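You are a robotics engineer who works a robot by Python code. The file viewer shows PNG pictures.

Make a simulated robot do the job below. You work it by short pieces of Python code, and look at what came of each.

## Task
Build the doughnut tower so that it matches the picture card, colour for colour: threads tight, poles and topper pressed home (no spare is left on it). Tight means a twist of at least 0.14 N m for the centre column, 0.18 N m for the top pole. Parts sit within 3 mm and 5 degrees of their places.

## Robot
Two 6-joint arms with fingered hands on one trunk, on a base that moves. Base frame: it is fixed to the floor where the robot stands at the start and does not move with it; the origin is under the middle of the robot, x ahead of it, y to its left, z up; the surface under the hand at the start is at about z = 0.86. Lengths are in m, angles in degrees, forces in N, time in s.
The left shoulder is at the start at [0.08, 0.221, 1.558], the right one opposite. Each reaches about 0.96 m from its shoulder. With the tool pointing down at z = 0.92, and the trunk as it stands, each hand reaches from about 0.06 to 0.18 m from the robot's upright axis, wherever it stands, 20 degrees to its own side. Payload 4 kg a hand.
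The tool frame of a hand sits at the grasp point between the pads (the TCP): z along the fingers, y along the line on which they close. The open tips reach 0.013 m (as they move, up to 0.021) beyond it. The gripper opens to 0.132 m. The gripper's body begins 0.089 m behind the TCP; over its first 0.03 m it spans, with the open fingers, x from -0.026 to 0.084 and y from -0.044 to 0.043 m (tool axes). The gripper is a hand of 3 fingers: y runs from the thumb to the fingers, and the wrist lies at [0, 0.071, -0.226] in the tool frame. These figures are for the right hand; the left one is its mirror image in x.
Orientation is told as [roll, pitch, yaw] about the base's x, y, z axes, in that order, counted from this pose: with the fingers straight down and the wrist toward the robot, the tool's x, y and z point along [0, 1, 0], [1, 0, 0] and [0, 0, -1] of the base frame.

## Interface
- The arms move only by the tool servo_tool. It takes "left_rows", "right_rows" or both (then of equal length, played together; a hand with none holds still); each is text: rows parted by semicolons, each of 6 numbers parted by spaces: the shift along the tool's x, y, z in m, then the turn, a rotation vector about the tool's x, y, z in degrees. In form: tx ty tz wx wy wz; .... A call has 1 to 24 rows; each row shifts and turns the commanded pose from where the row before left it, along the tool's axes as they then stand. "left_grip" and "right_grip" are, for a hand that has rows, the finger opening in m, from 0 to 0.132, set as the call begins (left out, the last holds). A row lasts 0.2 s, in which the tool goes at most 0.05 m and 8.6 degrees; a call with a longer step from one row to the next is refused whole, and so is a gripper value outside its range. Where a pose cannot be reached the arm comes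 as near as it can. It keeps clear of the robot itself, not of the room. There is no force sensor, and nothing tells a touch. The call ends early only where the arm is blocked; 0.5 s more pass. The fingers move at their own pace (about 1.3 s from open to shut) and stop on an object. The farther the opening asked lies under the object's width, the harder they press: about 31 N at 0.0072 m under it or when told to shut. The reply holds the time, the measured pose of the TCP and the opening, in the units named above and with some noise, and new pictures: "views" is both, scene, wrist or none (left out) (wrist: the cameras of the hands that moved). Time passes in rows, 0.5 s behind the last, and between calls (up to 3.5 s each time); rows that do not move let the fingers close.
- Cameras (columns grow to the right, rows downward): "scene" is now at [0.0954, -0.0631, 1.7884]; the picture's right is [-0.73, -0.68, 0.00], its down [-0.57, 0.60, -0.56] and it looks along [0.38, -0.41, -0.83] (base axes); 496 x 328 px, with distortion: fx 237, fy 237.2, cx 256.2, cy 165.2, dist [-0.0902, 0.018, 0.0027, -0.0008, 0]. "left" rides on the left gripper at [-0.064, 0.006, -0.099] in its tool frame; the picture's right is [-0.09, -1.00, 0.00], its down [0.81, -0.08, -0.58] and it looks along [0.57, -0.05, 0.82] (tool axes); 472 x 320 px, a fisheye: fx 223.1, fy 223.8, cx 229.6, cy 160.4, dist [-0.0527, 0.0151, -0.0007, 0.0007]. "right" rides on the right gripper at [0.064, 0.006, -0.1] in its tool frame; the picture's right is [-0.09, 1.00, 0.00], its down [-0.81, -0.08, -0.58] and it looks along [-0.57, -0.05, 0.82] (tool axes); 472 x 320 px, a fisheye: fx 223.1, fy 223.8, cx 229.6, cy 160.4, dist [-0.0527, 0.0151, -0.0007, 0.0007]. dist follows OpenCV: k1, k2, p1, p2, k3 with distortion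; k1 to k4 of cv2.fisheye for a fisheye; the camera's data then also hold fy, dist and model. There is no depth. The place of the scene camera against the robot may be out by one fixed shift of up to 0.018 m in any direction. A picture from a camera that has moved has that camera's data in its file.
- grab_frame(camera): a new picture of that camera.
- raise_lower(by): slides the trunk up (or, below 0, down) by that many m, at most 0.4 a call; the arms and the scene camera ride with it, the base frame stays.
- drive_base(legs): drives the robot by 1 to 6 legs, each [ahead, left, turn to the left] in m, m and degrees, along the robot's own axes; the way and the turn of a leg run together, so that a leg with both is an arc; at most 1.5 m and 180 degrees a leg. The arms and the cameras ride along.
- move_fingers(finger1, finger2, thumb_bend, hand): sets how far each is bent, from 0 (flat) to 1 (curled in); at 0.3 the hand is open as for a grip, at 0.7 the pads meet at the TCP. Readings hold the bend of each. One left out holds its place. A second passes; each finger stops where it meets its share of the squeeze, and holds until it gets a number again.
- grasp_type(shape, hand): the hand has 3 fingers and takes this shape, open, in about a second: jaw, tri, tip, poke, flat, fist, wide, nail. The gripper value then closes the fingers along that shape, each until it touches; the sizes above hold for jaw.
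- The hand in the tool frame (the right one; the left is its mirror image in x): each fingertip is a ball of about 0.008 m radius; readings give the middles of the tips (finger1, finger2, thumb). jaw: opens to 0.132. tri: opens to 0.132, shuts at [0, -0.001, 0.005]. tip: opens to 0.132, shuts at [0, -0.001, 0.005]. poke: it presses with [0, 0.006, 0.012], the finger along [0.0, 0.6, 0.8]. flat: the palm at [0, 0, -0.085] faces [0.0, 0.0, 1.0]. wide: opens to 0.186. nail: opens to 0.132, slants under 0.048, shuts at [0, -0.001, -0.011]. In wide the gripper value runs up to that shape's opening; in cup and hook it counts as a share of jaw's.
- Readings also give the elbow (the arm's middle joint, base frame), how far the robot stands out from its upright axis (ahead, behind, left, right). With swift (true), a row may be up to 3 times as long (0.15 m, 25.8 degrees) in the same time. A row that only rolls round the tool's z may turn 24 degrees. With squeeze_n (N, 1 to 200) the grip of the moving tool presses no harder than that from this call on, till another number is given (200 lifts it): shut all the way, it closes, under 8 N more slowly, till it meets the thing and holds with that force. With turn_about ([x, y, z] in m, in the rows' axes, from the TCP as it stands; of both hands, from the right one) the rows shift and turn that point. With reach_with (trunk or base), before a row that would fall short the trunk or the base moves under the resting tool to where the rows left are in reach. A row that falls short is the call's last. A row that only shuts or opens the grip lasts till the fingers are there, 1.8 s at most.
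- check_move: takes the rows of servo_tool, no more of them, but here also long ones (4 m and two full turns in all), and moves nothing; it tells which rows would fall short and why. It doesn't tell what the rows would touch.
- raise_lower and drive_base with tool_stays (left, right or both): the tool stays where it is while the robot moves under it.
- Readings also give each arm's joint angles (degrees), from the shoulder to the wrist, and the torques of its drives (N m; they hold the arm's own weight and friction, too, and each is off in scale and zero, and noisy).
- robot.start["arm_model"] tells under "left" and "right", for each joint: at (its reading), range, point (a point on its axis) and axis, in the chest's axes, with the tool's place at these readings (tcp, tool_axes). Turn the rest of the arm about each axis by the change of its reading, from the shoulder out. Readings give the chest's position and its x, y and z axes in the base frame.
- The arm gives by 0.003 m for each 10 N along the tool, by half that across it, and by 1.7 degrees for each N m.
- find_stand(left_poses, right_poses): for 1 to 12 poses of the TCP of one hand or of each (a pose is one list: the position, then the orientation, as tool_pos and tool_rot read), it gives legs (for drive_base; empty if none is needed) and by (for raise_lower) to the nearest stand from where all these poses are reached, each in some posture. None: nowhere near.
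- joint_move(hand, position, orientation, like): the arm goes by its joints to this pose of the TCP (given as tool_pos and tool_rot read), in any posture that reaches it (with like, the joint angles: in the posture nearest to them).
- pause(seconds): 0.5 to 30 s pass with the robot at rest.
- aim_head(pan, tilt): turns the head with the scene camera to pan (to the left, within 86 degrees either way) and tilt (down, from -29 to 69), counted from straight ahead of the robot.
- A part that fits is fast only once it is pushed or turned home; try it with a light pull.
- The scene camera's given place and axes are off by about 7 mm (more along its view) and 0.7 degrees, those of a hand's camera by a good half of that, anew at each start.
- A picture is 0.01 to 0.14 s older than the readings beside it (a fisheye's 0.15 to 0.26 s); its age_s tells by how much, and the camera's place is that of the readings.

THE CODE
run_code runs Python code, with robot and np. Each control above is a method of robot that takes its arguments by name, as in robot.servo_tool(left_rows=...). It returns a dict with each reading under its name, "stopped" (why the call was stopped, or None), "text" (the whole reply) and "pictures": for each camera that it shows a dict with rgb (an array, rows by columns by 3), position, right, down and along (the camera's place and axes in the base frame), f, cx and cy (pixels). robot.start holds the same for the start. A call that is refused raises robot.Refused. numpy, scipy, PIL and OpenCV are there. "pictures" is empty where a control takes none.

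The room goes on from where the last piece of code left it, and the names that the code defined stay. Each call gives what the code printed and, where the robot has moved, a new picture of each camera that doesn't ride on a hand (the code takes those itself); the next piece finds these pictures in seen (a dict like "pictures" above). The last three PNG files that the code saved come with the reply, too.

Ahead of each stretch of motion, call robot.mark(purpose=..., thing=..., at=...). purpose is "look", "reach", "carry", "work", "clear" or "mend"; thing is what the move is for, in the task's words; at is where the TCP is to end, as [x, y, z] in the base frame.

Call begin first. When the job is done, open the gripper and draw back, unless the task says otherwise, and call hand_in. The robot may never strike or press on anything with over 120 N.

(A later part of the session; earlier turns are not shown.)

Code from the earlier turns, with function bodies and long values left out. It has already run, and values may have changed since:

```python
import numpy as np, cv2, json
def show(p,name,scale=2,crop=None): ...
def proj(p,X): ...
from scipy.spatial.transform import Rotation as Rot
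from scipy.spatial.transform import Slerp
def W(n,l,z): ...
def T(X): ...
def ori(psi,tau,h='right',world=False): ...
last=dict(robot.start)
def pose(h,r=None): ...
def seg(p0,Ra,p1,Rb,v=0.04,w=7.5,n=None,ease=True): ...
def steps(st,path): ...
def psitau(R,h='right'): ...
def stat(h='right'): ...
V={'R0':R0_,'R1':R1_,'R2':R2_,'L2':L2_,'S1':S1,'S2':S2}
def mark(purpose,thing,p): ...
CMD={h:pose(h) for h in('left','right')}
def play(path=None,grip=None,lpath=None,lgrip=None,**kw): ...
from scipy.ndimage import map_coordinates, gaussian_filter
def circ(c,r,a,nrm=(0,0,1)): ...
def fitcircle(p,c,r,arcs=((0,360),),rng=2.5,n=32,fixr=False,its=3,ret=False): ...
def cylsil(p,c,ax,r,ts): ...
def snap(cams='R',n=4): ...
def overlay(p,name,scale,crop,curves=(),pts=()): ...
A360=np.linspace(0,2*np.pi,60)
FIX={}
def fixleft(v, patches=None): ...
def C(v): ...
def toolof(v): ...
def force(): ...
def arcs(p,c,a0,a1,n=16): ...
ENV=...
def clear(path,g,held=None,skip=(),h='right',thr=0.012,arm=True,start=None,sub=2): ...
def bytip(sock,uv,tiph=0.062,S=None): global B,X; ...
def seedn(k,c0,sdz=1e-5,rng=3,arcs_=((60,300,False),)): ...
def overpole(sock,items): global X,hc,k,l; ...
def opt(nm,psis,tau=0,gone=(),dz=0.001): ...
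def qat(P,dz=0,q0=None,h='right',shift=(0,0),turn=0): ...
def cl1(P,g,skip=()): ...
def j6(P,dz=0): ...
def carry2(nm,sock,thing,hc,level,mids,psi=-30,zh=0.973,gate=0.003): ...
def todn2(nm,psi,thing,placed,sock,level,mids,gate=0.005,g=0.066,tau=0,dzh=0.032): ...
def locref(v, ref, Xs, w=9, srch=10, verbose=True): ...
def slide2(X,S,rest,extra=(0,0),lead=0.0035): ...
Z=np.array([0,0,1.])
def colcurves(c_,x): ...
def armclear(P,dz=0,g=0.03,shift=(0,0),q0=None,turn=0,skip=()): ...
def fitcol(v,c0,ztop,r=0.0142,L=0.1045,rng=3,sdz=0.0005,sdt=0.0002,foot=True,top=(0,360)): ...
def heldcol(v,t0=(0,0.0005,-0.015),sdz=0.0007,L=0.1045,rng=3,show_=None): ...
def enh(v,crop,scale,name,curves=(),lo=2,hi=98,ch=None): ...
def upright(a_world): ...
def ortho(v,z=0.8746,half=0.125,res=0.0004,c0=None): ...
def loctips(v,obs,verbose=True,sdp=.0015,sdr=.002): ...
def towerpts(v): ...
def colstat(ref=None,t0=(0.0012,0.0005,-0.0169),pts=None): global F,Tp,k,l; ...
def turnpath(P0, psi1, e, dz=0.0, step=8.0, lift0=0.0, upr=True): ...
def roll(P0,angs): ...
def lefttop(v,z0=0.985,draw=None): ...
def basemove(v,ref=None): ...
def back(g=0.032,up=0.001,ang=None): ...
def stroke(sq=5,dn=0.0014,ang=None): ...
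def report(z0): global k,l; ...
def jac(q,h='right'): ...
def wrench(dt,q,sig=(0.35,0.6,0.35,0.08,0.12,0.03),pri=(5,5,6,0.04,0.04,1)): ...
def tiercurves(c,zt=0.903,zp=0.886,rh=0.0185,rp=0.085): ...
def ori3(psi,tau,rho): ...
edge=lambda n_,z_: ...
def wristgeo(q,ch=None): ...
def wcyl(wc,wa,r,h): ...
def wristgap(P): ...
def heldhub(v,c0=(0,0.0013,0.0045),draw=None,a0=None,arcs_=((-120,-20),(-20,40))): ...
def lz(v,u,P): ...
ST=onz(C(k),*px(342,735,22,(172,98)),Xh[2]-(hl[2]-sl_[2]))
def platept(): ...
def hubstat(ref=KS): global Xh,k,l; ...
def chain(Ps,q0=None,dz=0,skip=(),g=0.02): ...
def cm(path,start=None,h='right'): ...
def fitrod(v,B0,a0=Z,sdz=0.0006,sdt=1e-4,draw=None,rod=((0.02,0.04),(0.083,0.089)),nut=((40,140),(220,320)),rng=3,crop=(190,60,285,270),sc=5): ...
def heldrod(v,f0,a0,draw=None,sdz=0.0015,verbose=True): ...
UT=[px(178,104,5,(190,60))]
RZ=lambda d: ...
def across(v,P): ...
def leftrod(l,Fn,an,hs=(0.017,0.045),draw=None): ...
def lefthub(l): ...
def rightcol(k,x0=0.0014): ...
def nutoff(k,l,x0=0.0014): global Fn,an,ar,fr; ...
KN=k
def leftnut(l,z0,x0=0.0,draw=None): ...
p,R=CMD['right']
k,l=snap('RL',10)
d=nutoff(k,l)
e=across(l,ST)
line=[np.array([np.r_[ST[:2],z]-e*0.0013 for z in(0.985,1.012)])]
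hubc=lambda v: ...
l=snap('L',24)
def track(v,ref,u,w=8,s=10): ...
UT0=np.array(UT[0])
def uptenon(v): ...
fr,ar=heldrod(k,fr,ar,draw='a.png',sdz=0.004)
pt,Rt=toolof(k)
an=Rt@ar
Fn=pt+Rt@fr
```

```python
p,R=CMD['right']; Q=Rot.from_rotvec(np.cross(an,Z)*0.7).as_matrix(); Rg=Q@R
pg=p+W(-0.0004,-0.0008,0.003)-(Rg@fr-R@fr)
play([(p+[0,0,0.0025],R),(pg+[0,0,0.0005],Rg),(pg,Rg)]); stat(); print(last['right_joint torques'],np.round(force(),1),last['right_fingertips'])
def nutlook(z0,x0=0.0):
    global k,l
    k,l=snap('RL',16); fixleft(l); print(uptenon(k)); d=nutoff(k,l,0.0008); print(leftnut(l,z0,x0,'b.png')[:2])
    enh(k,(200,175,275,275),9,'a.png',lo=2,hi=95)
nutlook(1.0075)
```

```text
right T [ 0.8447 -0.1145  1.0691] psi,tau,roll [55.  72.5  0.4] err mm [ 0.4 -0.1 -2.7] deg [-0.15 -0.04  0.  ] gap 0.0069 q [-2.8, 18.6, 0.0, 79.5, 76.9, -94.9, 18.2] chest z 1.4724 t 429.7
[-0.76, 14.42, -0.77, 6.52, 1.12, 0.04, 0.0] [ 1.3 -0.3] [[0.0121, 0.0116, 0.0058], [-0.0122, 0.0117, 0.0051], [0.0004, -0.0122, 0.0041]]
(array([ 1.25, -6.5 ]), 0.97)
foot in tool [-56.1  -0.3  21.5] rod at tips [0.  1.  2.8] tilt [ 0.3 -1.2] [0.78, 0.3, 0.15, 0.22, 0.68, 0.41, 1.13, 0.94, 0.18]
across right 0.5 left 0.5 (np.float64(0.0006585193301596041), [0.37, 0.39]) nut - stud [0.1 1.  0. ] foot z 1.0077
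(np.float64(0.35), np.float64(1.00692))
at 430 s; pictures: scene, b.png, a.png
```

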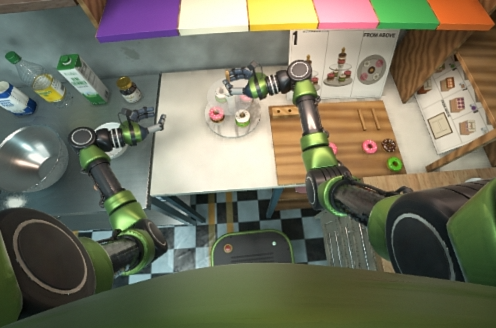

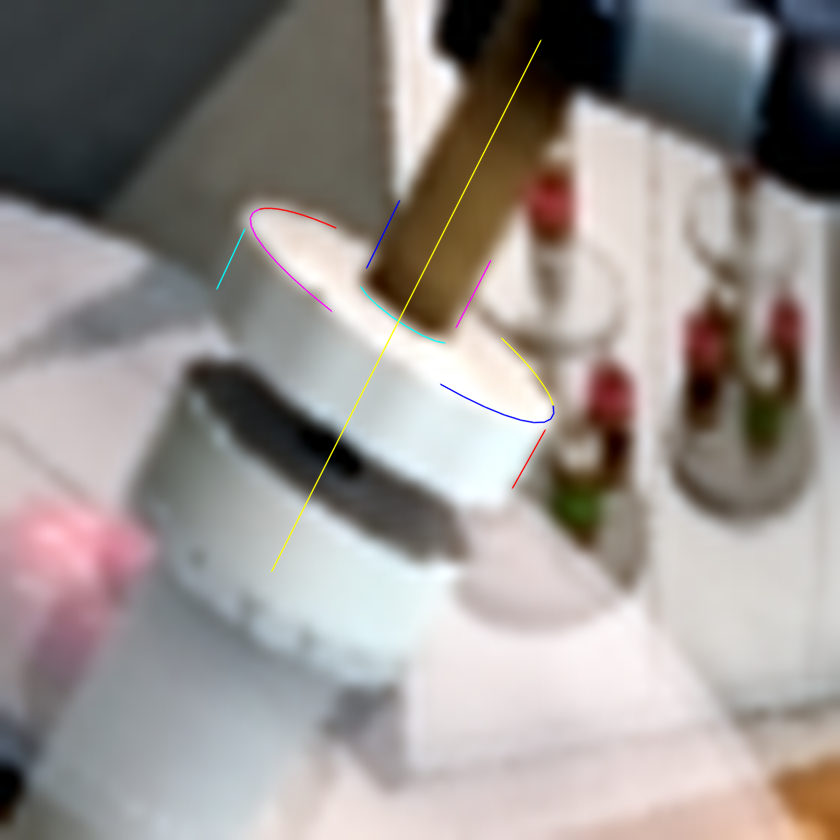

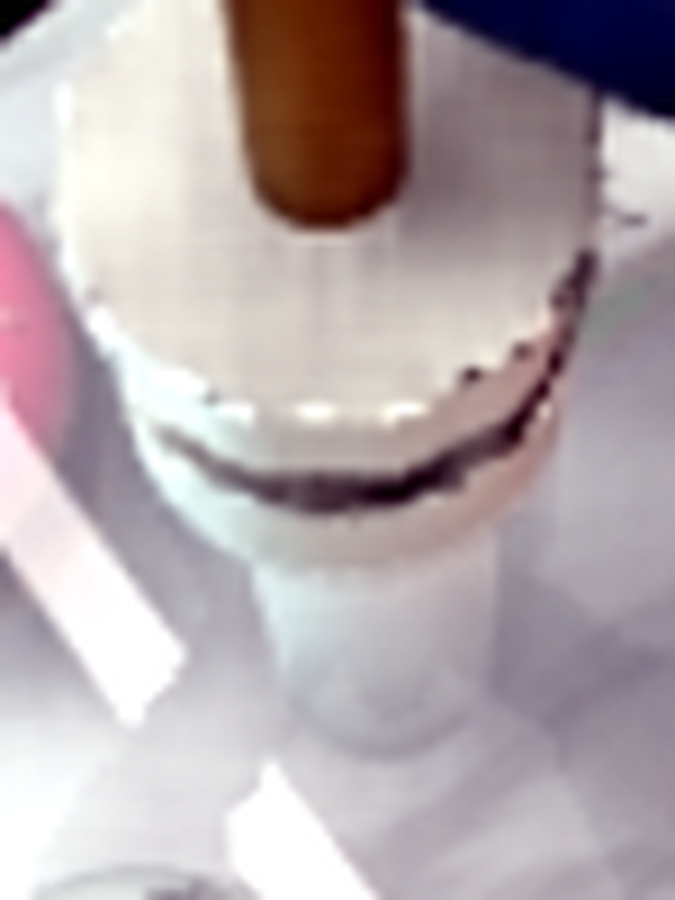

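```python
p,R=CMD['right']; pt,Rt=toolof(k); an=Rt@ar; Q=Rot.from_rotvec(np.cross(an,Z)*0.7).as_matrix(); Rg=Q@R
pg=p+W(-0.0002,-0.0013,0.002)-(Rg@fr-R@fr)
play([(p+[0,0,0.0022],R),(pg,Rg),(pg,Rg)]); stat(); print(last['right_joint torques'],np.round(force(),1),last['right_fingertips'])
nutlook(1.0085)
```

```text
right T [ 0.8432 -0.1148  1.0714] psi,tau,roll [55.  71.9  1.2] err mm [-0.6 -0.  -2.5] deg [-0.26 -0.13 -0.01] gap 0.0059 q [-2.8, 18.4, 0.0, 80.6, 76.0, -95.2, 18.8] chest z 1.4725 t 430.8
[-0.37, 15.42, -0.46, 6.87, 1.3, 0.04, -0.01] [-0.3 -1.1] [[0.0113, 0.0105, 0.0049], [-0.0122, 0.0117, 0.0051], [-0.0008, -0.0118, 0.0047]]
(array([-4.75, -3.25]), 0.89)
foot in tool [-56.    1.4  24.7] rod at tips [0.  0.2 3.9] tilt [-3.3 -0.5] [0.95, 0.22, 0.16, 0.3, 0.36, 0.66, 0.59, 0.84, 0.18]
across right -0.9 left 2.4 (np.float64(0.0012940118410332787), [0.22, 0.24]) nut - stud [2.1 1.4 0. ] foot z 1.0104
(np.float64(2.04), np.float64(1.00913))
at 431 s; pictures: scene, b.png, a.png
```

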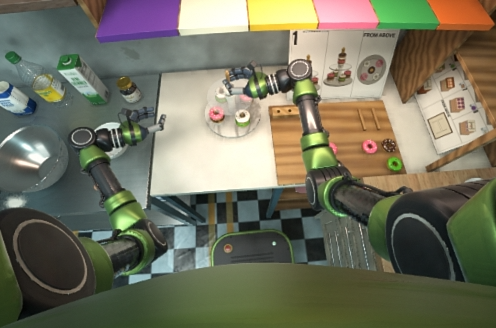

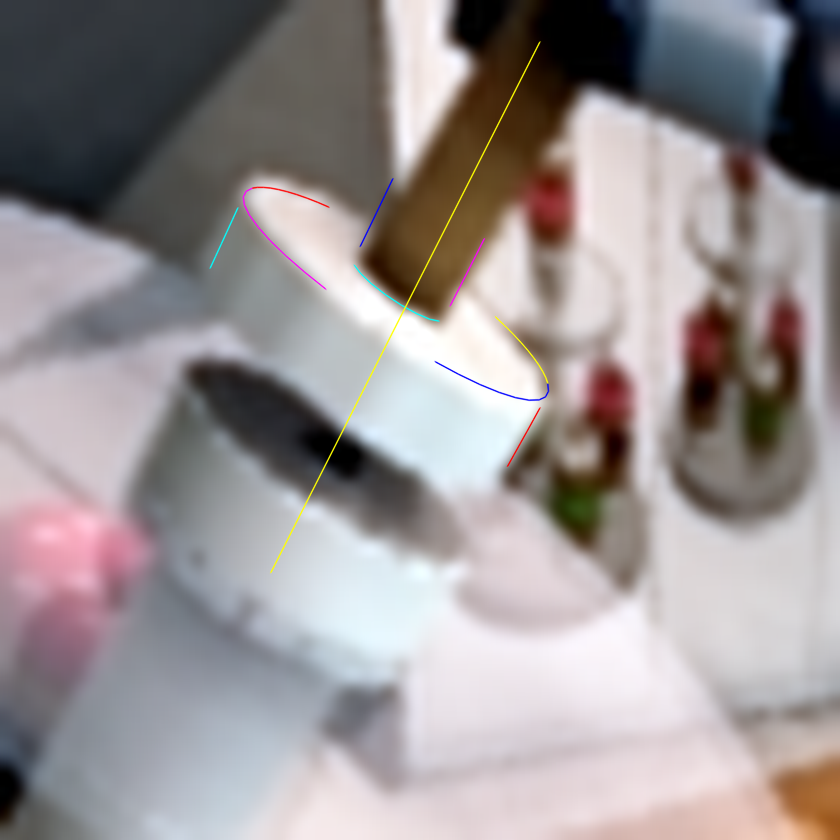

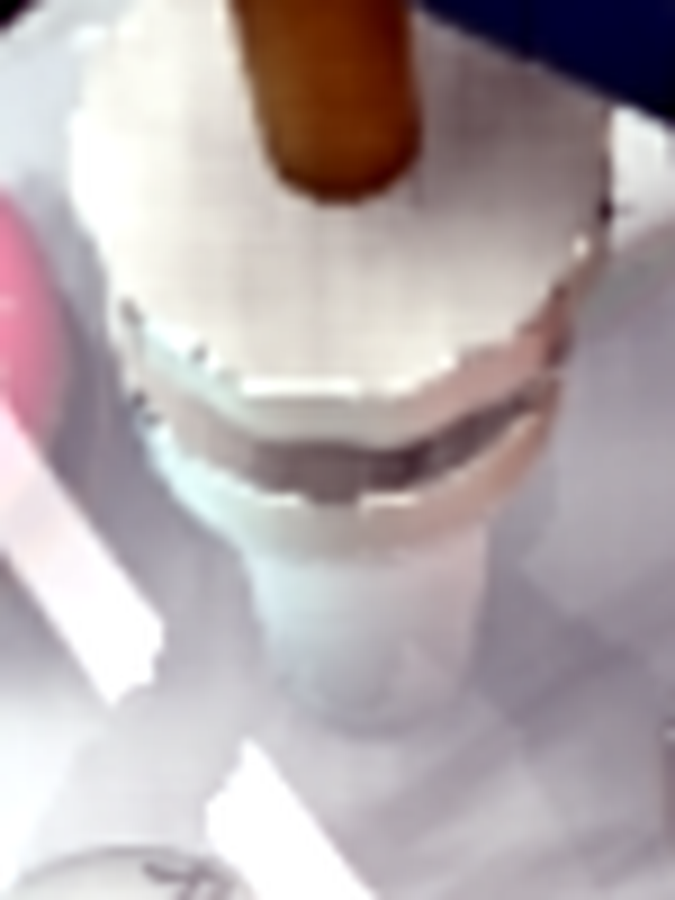

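```python
U55=W(np.cos(np.radians(55)),np.sin(np.radians(55)),0); E55=np.cross(Z,U55)
fr,ar=heldrod(k,fr,ar,sdz=0.003); p,R=CMD['right']; pt,Rt=toolof(k); an=Rt@ar; Q=Rot.from_rotvec(np.cross(an,Z)*0.9).as_matrix(); Rg=Q@R
pg=p-U55*0.0036+E55*0.0008-[0,0,0.0005]-(Rg@fr-R@fr)
sl=Slerp([0,1],Rot.from_matrix([R,Rg]))
play([(p+(pg-p)*0.6,sl(0.6).as_matrix()),(pg,Rg)]); stat(); print(last['right_joint torques'],last['right_fingertips'])
nutlook(1.0085,-0.001)
```

```text
foot in tool [-55.9   1.4  24.7] rod at tips [0.  0.2 3.7] tilt [-3.3 -0.6] [0.93, 0.23, 0.17, 0.29, 0.35, 0.67, 0.78, 0.85, 0.17]
right T [ 0.8445 -0.1184  1.0707] psi,tau,roll [55.  69.8 -1. ] err mm [ 0.2 -1.7 -2.9] deg [-0.17 -0.13  0.  ] gap 0.0058 q [-2.7, 19.2, 0.0, 80.3, 76.1, -96.2, 22.1] chest z 1.4725 t 431.5
[-0.2, 15.62, -0.48, 6.26, 1.48, 0.1, -0.03] [[0.0113, 0.0105, 0.0049], [-0.0122, 0.0117, 0.0051], [-0.0008, -0.0118, 0.0047]]
(array([-4.75, -3.25]), 0.77)
foot in tool [-55.5   1.5  24.4] rod at tips [0.  0.2 3.4] tilt [-0.6 -0.2] [0.96, 0.18, 0.24, 0.25, 0.21, 0.35, 0.59, 0.88, 0.13]
across right -1.7 left -0.4 (np.float64(0.0009686762257336446), [0.34, 0.22]) nut - stud [ 0.6 -2.4  0. ] foot z 1.0098
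(np.float64(-0.22), np.float64(1.00898))
at 432 s; pictures: scene, b.png, a.png
```

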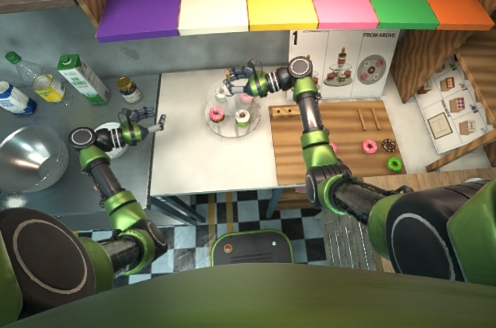

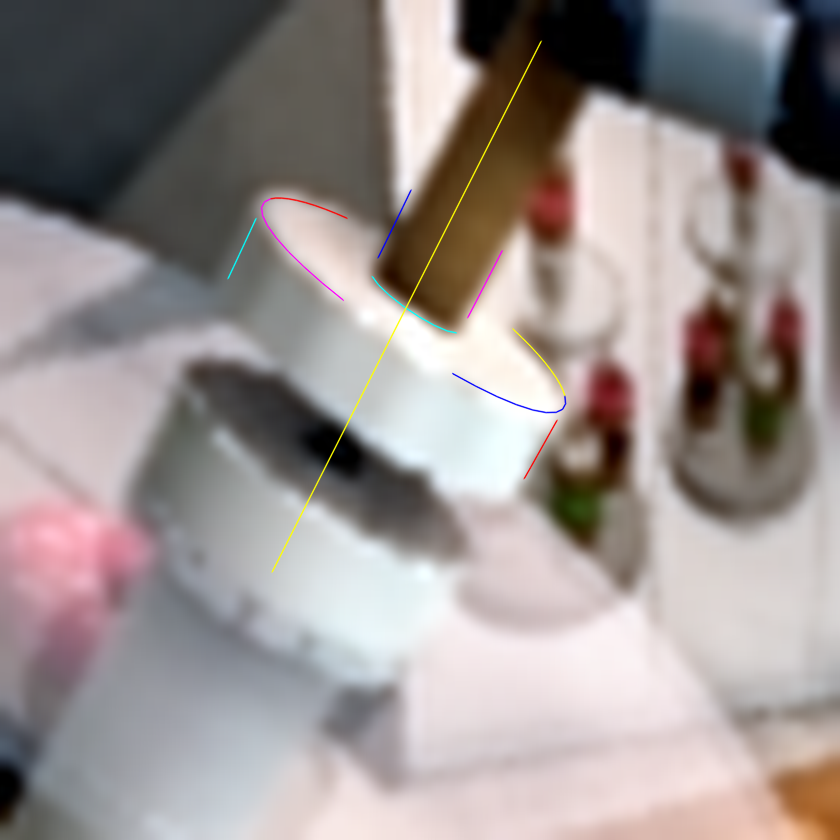

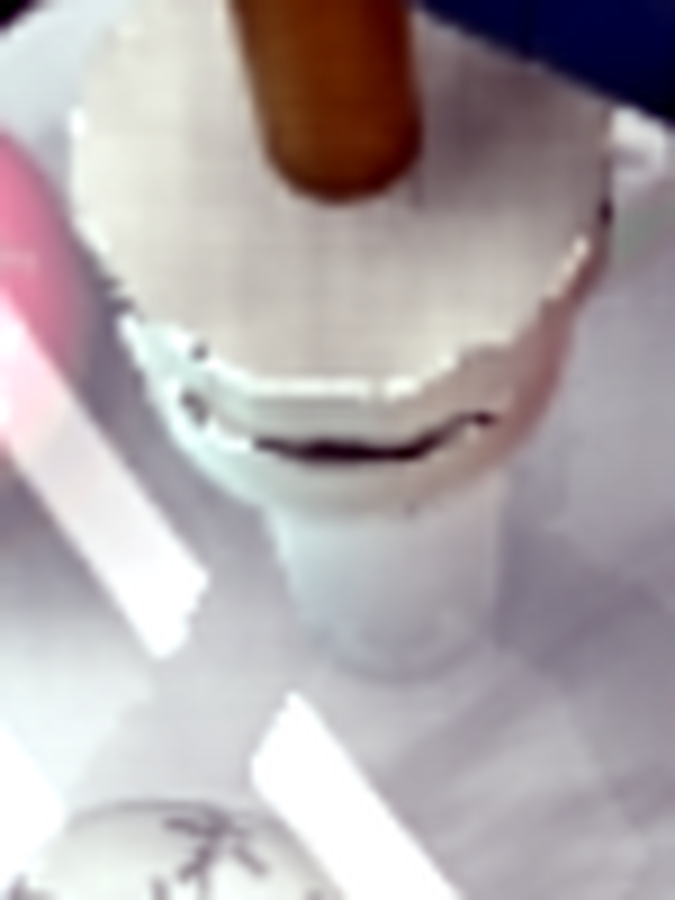

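```python
TQ0=np.array(last['right_joint torques'])
p,R=CMD['right']
pts_=[(-0.0003,0.0005,0.002),(-0.0004,0.0009,0.0033),(-0.0005,0.0014,0.0037),(-0.0006,0.0019,0.0040),(-0.0007,0.0024,0.0043),(-0.0008,0.0029,0.0046)]
play([(p+W(a_,b_,-c_),R) for a_,b_,c_ in pts_]); stat(); print(last['right_joint torques'],np.round(force(),1),last['right_fingertips'])
nutlook(1.006,0.0)
```

```text
right T [ 0.8434 -0.1155  1.0661] psi,tau,roll [55.1 69.8 -1. ] err mm [-0.1 -1.7 -2.9] deg [-0.17 -0.13  0.1 ] gap 0.0054 q [-2.9, 19.1, 0.0, 79.7, 76.0, -95.9, 21.5] chest z 1.4725 t 432.9
[-0.83, 15.36, -0.69, 6.15, 1.34, 0.17, -0.04] [0.4 0.2] [[0.0123, 0.0124, 0.0058], [-0.0122, 0.0117, 0.0051], [-0.0008, -0.0118, 0.0047]]
(array([-3., -4.]), 0.72)
foot in tool [-56.1   1.7  24.4] rod at tips [0.  0.6 4. ] tilt [0.1 0.3] [0.88, 0.28, 0.22, 0.18, 0.16, 0.26, 0.68, 0.87, 0.2]
across right 0.5 left -0.8 (np.float64(0.0017323128948743963), [0.19, 0.31]) nut - stud [-0.8 -0.3  0. ] foot z 1.0058
(np.float64(-1.12), np.float64(1.00431))
at 433 s; pictures: scene, b.png, a.png
```

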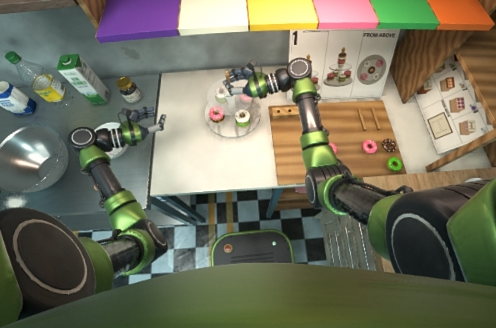

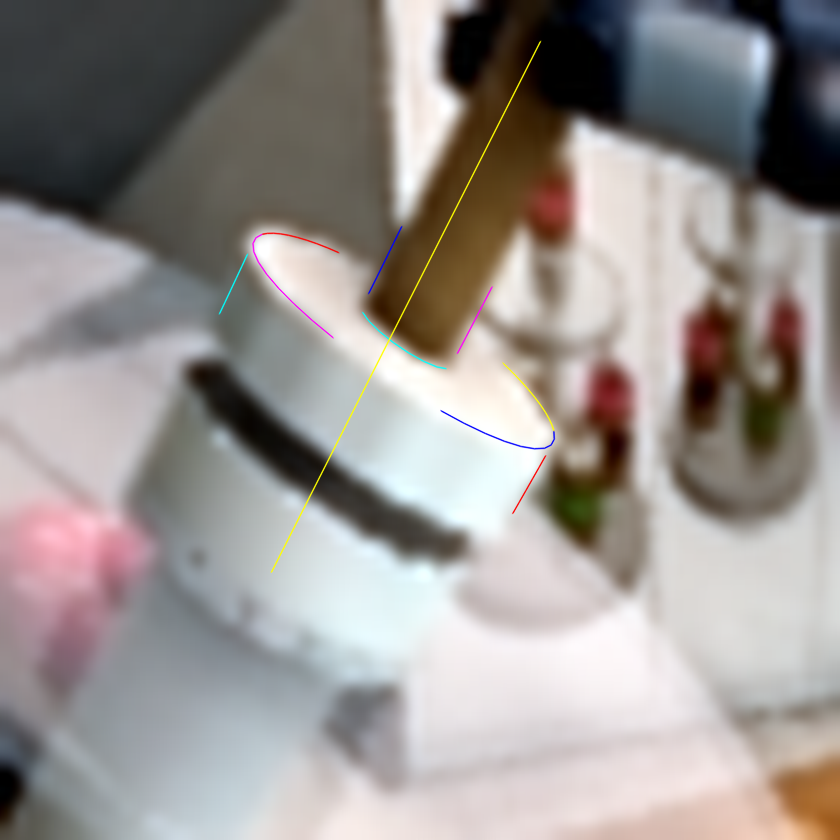

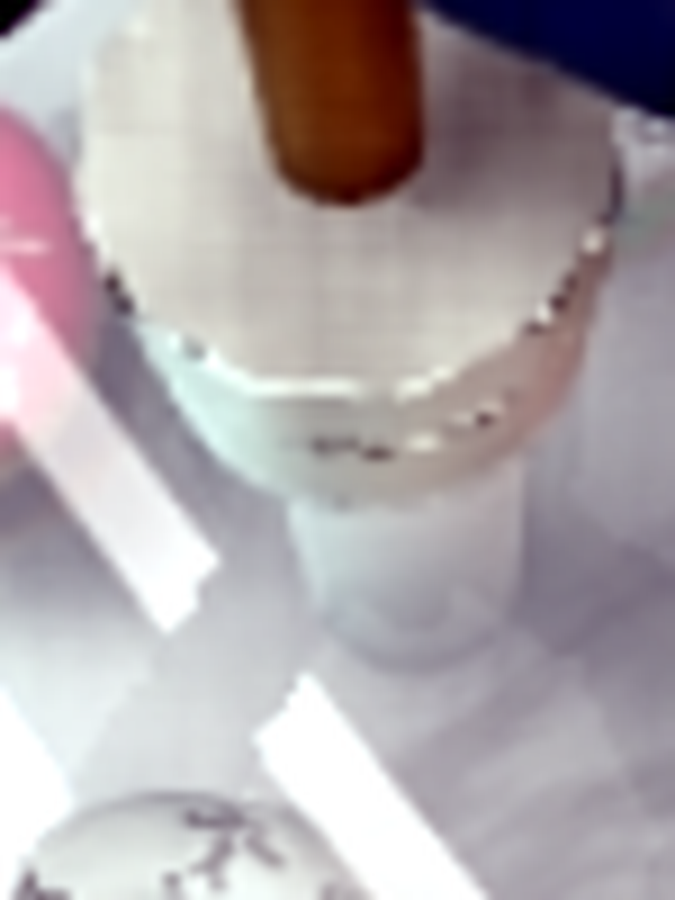

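```python
TQ0=np.array(last['right_joint torques'])
p,R=CMD['right']
play([(p+W(0.0003,0,-c_),R) for c_ in(0.002,0.0036,0.0045)]); stat(); print(last['right_joint torques'],np.round(force(),1),last['right_fingertips'])
nutlook(1.002,-0.001)
```

```text
right T [ 0.8448 -0.1155  1.0627] psi,tau,roll [55.  70.  -0.9] err mm [ 1.  -1.7 -1.8] deg [-0.07 -0.33 -0.  ] gap 0.0053 q [-3.0, 19.2, 0.0, 79.0, 75.9, -95.6, 20.8] chest z 1.4719 t 433.8
[-1.4, 14.65, -0.47, 5.57, 1.05, -0.1, 0.07] [1.2 1.2] [[0.0123, 0.0124, 0.0058], [-0.0124, 0.0129, 0.0048], [0.0004, -0.012, 0.0044]]
(array([-2.25, -4.5 ]), 0.69)
foot in tool [-56.    2.   23.7] rod at tips [0.  1.  3.6] tilt [0.2 0.4] [0.88, 0.3, 0.16, 0.08, 0.18, 0.14, 0.82, 0.74, 0.25]
across right 0.1 left -0.1 (np.float64(-1.3296890579568963e-06), [0.21, 0.21]) nut - stud [-0.1  0.   0. ] foot z 1.0005
(np.float64(-0.21), np.float64(1.00099))
at 434 s; pictures: scene, b.png, a.png
```

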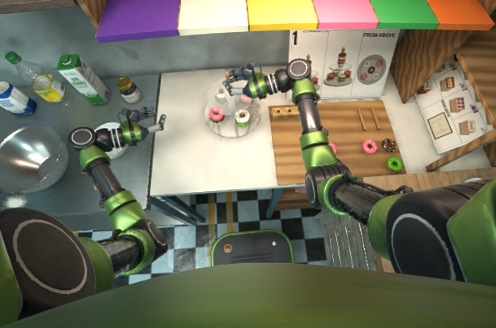

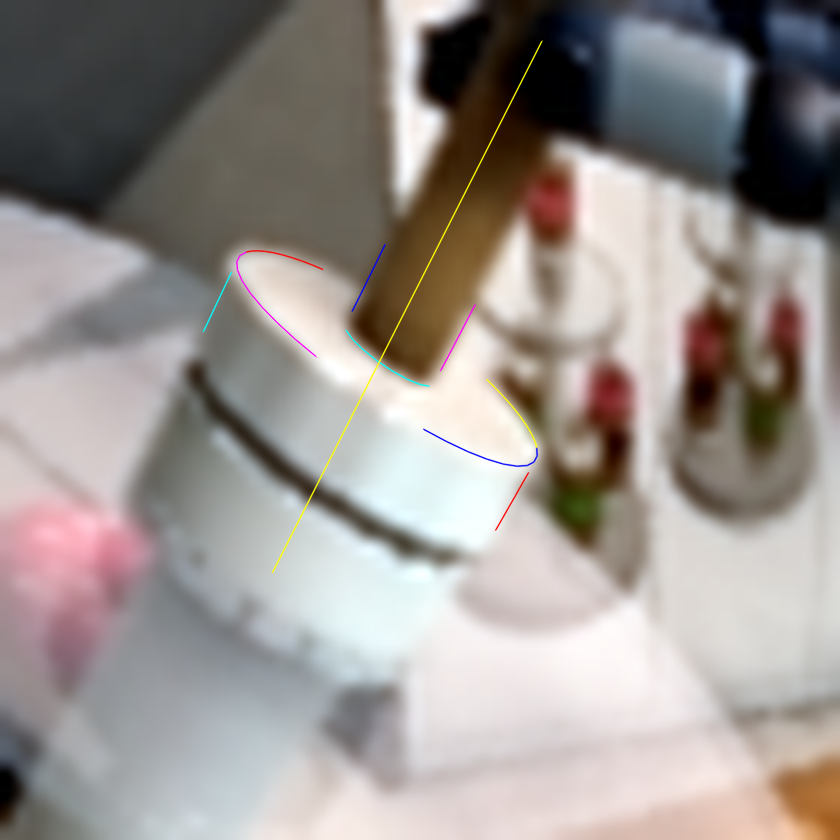

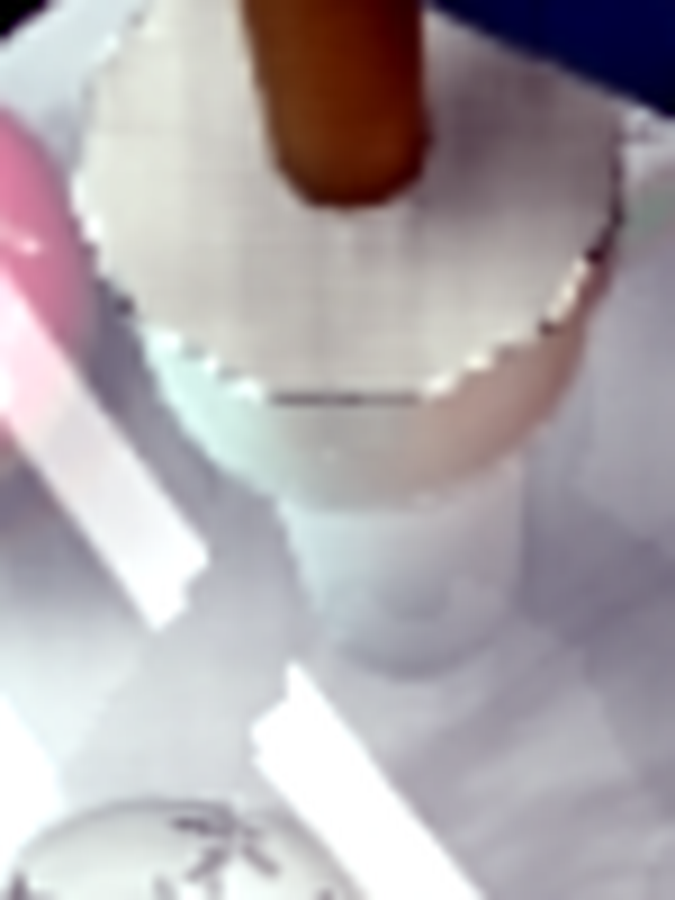

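```python
ENV['toppole']=('cyl',tuple(T(ST)[:2]),0.006,1.0,1.102); ENV['topnut']=('cyl',tuple(T(ST)[:2]),0.0205,1.0,1.0145)
ENV['hub']=('cyl',tuple(T(ST)[:2]),0.02,0.98,0.9987)
EN=np.array([0,0.0008,0.005]); TAU=29
p,R=CMD['right']; offz=(pose('right')[0]-p)[2]
ax=p+R@(fr-ar*fr[0]/ar[0]); print(T(ax),offz)
def nutpose(psi,c): R_=ori(psi,TAU); return c-R_@EN,R_
CN=np.r_[ax[:2],1.0093+0.0015]
pg,Rg=nutpose(57,CN)
e0=R.T@(ax-p); path=[(p,R)]+[(q-Rr@(e0+(EN-e0)*(i+1)/7),Rr) for i,(q,Rr) in enumerate(seg(ax,R,CN,Rg,n=7))]
print(steps(CMD['right'],path)); b=clear(path[1:],0.050,thr=0.02,sub=3); t=cm(path); print(t[:120],wristgap(path[-1]))
orb=[nutpose(ps,CN) for ps in np.linspace(57,-52,15)]; clear(orb,0.05,start=orb[0],thr=0.015); print([wristgap(P)[0] for P in orb[::2]]); print(cm(path+orb[1:])[:200])
assert 'short' not in t and min(v[0] for n_,v in b.items() if n_ not in('hub','topnut'))>0.005
mark('reach','top pole',pg)
play(path,0.050,squeeze_n=8); stat(); print(last['right_joint torques'])
k,l=snap('RL',10); fixleft(l); print(leftnut(l,1.001,0.0,'b.png')[:2])
overlay(C(k),'a.png',3,(60,0,420,320),[circ(np.r_[ST[:2],1.0145],0.0203,A360)])
```

```text
[ 0.8465 -0.1116  1.0632] -0.0018002450432677009
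(np.float64(0.008963492469757882), np.float64(7.426080188807628))
rows 7 near: topnut 2mm(4,finger), hub 5mm(6,finger), tier 9mm(6,finger), toppole 16mm(0,finger), shelf 16mm(6,wrist) q_end [ -11.   33.   68.   49. -109.   48.]
every row is in reach
right fingertips at the last pose, as now bent (base frame): [[0.807, -0.322, 1.014], [0.792, -0.3 (14.2, array([ -11.,   33.,   68.,   49., -109.,   48.]))
rows 15 near: topnut 3mm(0,finger), hub 5mm(0,finger), tier 9mm(0,finger) q_end [-33.  26.  81. -21. -63. 167.]
[14.2, 14.2, 21.8, 45.7, 60.6, 61.8, 59.2, 51.2]
every row is in reach
right fingertips at the last pose, as now bent (base frame): [[0.785, -0.336, 1.013], [0.776, -0.317, 1.002], [0.803, -0.316, 1.009]]
right T [ 0.8442 -0.1138  1.0134] psi,tau,roll [57.  28.8  0.1] err mm [-0.3 -0.6 -1.8] deg [-0.22  0.03 -0.  ] gap 0.05 q [-11.3, 32.5, 0.0, 70.0, 49.3, -109.8, 48.4] chest z 1.4717 t 437.1
[-0.67, 19.05, -0.46, 6.19, 0.81, 0.02, 0.06]
(np.float64(-0.24), np.float64(1.00102))
at 437 s; pictures: scene, b.png, a.png
```

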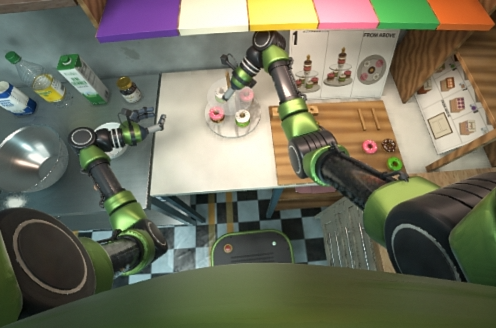

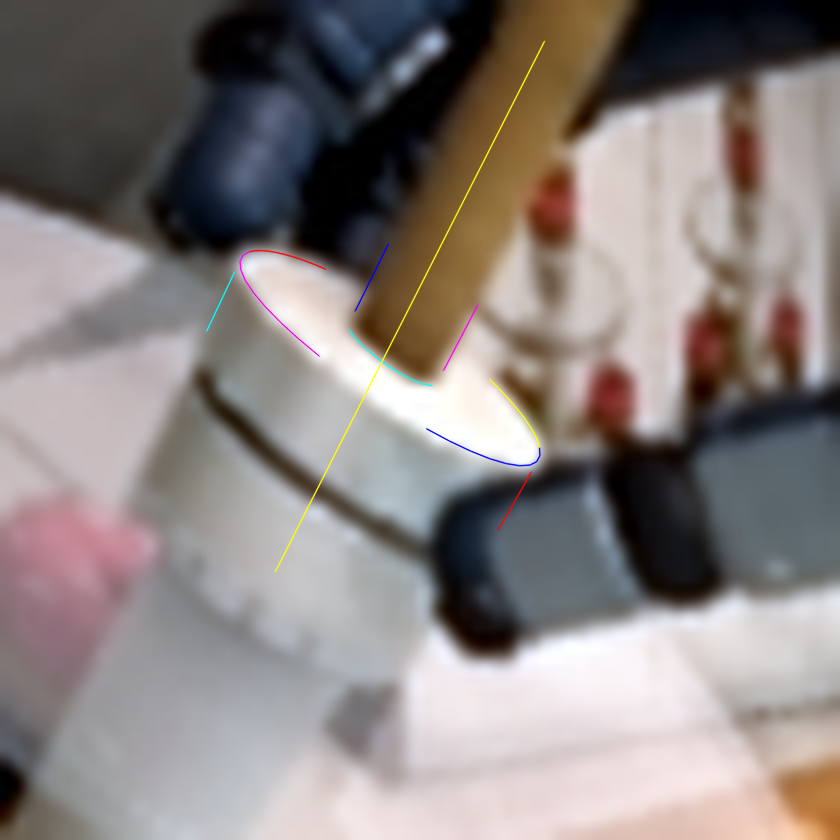

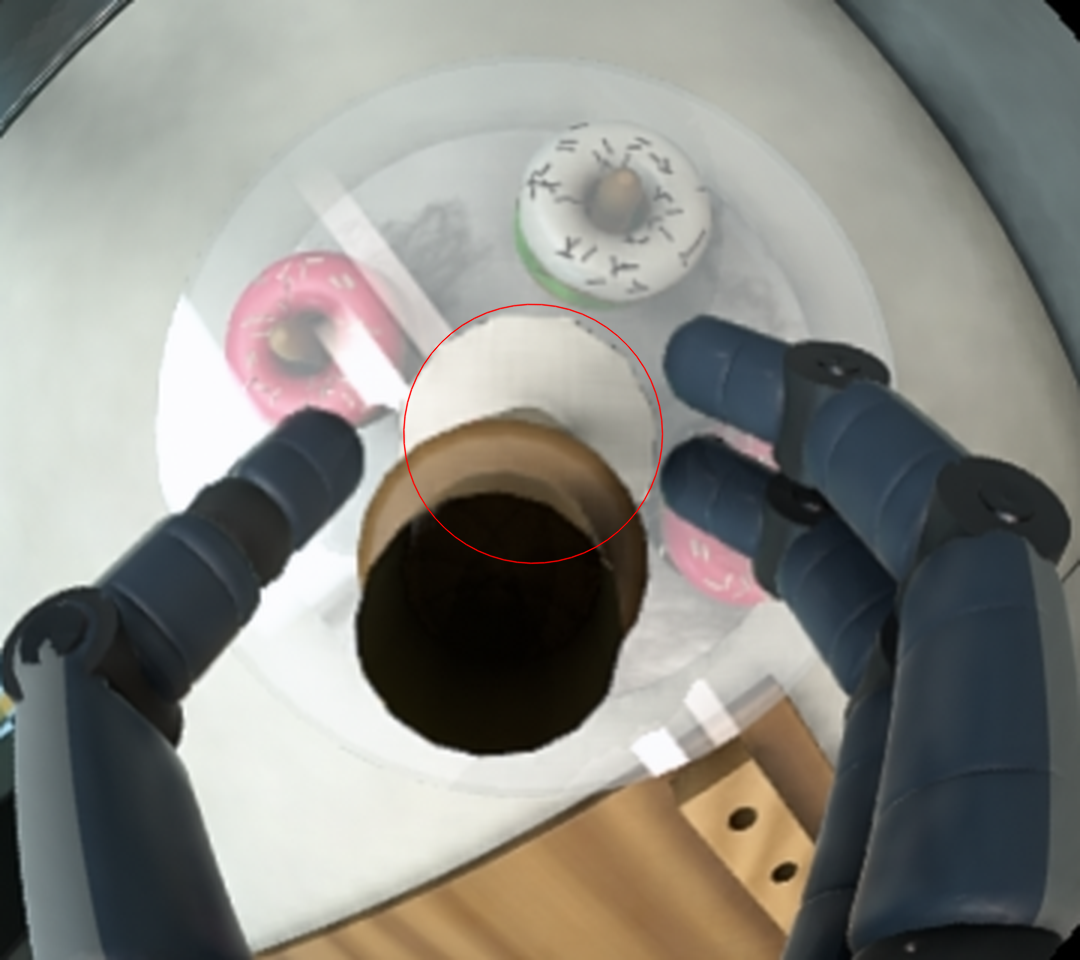

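```python
cn,_,sd=fitcircle(C(k),np.r_[ST[:2],1.0145]-U55*0.0015,0.0203,arcs=((-35,150),),fixr=True,rng=4)
pt,Rt=toolof(k); nin=(cn-[0,0,pt[2]*0+1.0145]+[0,0,(pt+Rt@EN)[2]]-pt)@Rt; print('nut axis in tool',(nin*1000).round(1),sd,'grip height',(pt+Rt@EN)[2])
dcor=Rt@(nin-EN)*[1,1,0]; print(T(dcor)*1000); assert np.linalg.norm(dcor)<0.005
CN=CN+dcor*0.8
def orbit(ps0,ps1,c,dz=0.0,step=13):
    n=int(np.ceil(1.3*abs(ps1-ps0)/step)); u=np.arange(1,n+1)/n; u=0.45*u+0.55*(3*u*u-2*u**3)
    return [nutpose(ps0+(ps1-ps0)*x,c+[0,0,dz*min(1,0.5+x)]) for x in u]
mark('work','top pole',nutpose(-52,CN)[0])
P0=nutpose(57,CN)
play([P0,P0],0.0,squeeze_n=5); print(last['right_finger_gap'],last['right_fingertips'],last['right_joint torques'])
assert 0.03<last['right_finger_gap']<0.042
play(orbit(57,-52,CN,-0.001),swift=True); stat(); print(last['right_fingertips'],last['right_joint torques'])
k,l=snap('RL',10); fixleft(l); print(leftnut(l,1.001,0.0,'b.png')[:2],basemove(l))
show(V[k],'a.png',3,(60,0,420,320))
```

```text
nut axis in tool [-1.2  2.3  4.3] 0.7756944410883516 grip height 1.0083935584177166
[ 0.5193 -1.9927  0.    ]
0.0361 [[0.0117, 0.0277, 0.0053], [-0.0116, 0.0259, 0.0058], [-0.0006, -0.0263, 0.004]] [-0.69, 18.31, -0.75, 6.56, 1.05, -0.09, 0.05]
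right T [ 0.8459 -0.1098  1.0123] psi,tau,roll [-52.2  29.1  -0.3] err mm [-0.1  1.  -1.9] deg [ 0.11 -0.3  -0.2 ] gap 0.0359 q [-32.9, 24.5, 0.0, 82.7, -20.9, -63.3, 166.6] chest z 1.4714 t 441.3
[[0.0123, 0.0258, 0.0052], [-0.0124, 0.0255, 0.0049], [0.0, -0.0269, 0.0044]] [1.29, 17.58, -0.73, 7.04, -1.78, 0.14, -0.35]
(np.float64(-1.1), np.float64(1.0012)) (array([-0.4 , -0.34, -0.43]), np.float64(0.35))
at 441 s; pictures: scene, b.png, a.png
```

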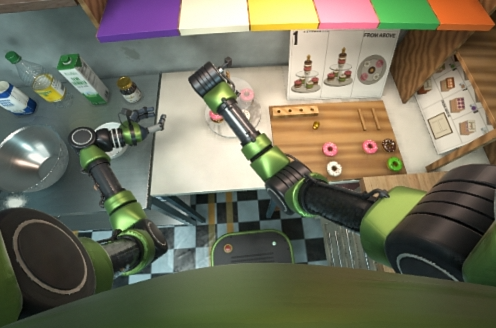

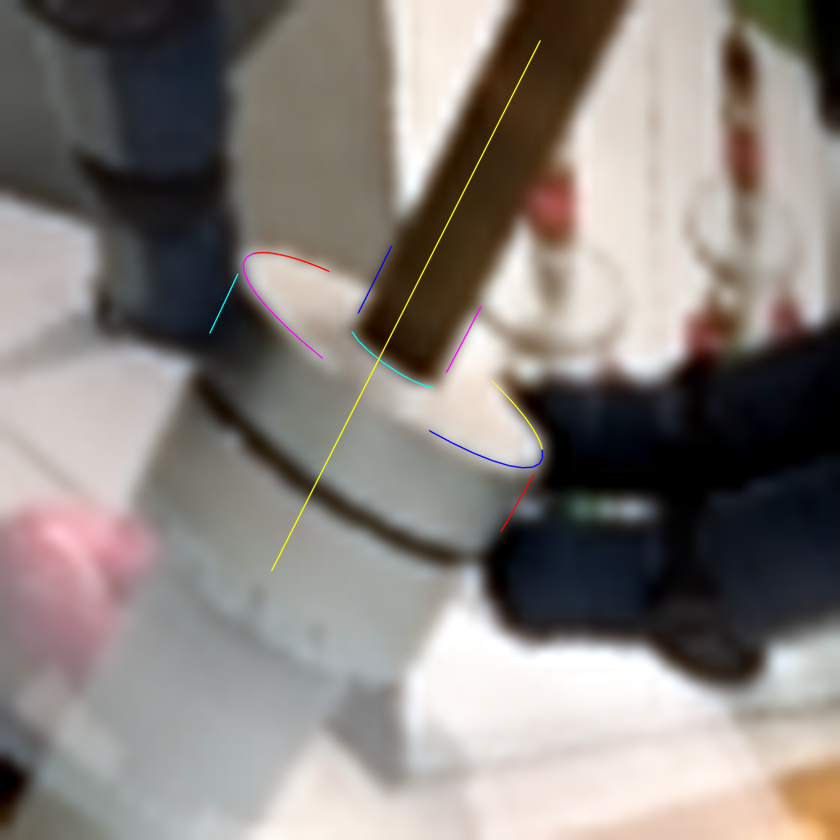

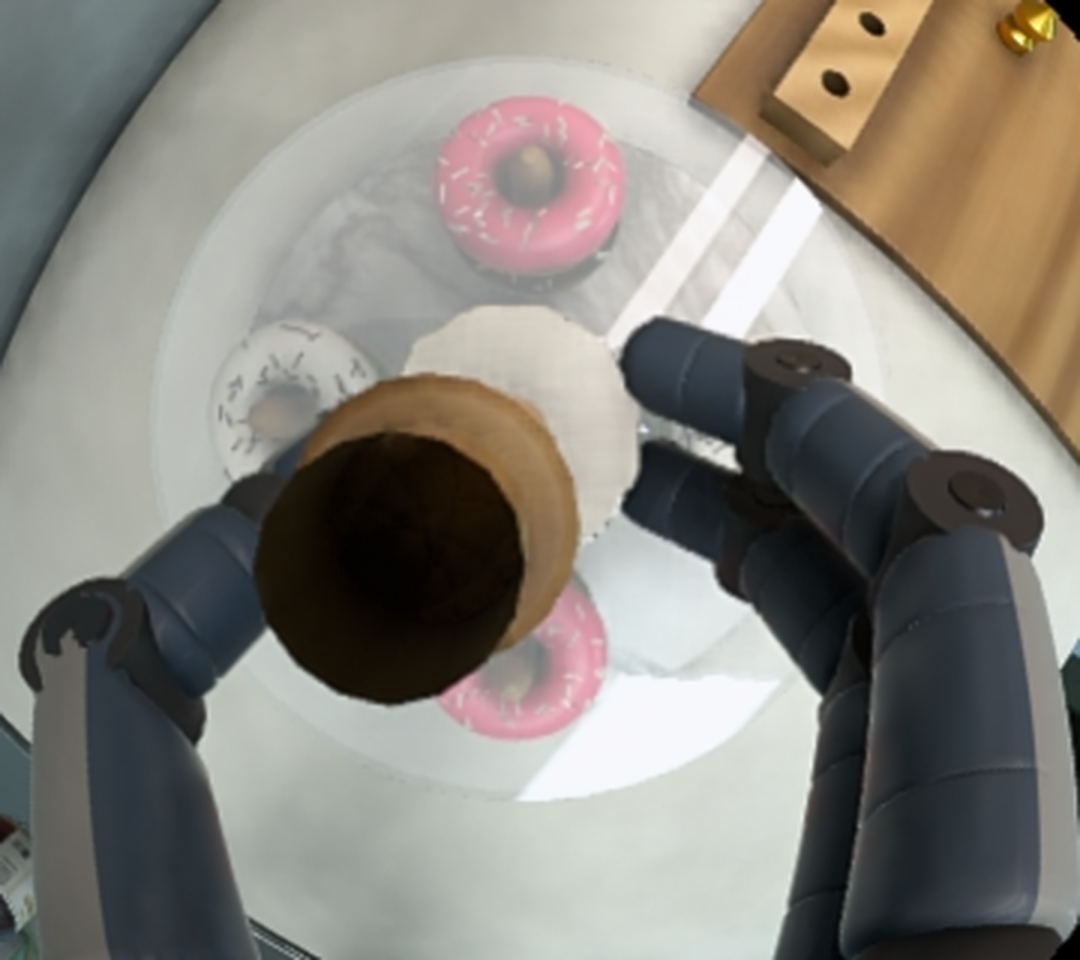

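```python
def gapw(v,zc=0.9998,dx=0.0):
    c_=C(v); im=np.asarray(c_['rgb'],float).mean(2); im=(im/255)**2.2; out=[]; zs=np.arange(-0.005,0.00501,0.0002)
    for az in np.linspace(-45,35,17):
        P=circ(np.r_[ST[:2],zc]+across(v,ST)*(dx-0.0013),0.02,arcs(c_,ST,az,az+1,2))[0]; uv=proj(c_,P+np.outer(zs,Z))
        pr=map_coordinates(im,[uv[:,1],uv[:,0]],order=1); bg=np.linspace(pr[:6].mean(),pr[-6:].mean(),len(zs)); out.append(((1-pr/bg)*0.2).sum())
    return round(float(np.median(out)),2)
Ls=[v for v in FIX if v[0]=='L'][-3:]; print([(v,gapw(v)) for v in Ls])
TL=np.array(last['right_joint torques'])
play([CMD['right']],0.048,squeeze_n=8); stat(); TO=np.array(last['right_joint torques'])
w,sd=wrench(TL-TO,last['right_joint angles']); print('load was',w.round(2),sd.round(2))
k,l=snap('RL',10); fixleft(l); print(gapw(l),leftnut(l,1.001,0.0,'b.png')[:2],basemove(l))
def nutaxis(k,z,arcs_=((-80,80),),c0=None):
    pt,Rt=toolof(k); ps=psitau(Rt)[0]; g=pt+Rt@EN
    cn,_,sd=fitcircle(C(k),np.r_[(g if c0 is None else c0)[:2],z],0.0203,arcs=[(a+ps,b+ps) for a,b in arcs_],fixr=True,rng=5,its=5)
    d=(cn-g)*[1,1,0]; print('nut axis - grip centre',(T(d)*1000).round(1),round(sd,2)); return d,cn
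dE,cn=nutaxis(k,1.0145,((-110,60),)); overlay(C(k),'a.png',3,(60,0,420,320),[circ(cn,0.0203,A360)])
```

```text
[('L204', 2.51), ('L205', 2.74), ('L206', 2.87)]
right T [ 0.8452 -0.113   1.0127] psi,tau,roll [-52.2  29.1  -0.1] err mm [-0.9 -2.2 -1.5] deg [-0.02 -0.14 -0.2 ] gap 0.0473 q [-32.8, 24.6, 0.0, 82.6, -20.9, -63.5, 166.4] chest z 1.4723 t 442.4
load was [-0.12 -4.51  3.03 -0.03 -0.02 -0.15] [0.77 0.36 0.74 0.04 0.04 0.06]
2.97 (np.float64(-0.51), np.float64(1.00095)) (array([ 0.19,  0.3 , -0.1 ]), np.float64(0.16))
nut axis - grip centre [0.8 2.8 0. ] 0.89
at 442 s; pictures: scene, b.png, a.png
```

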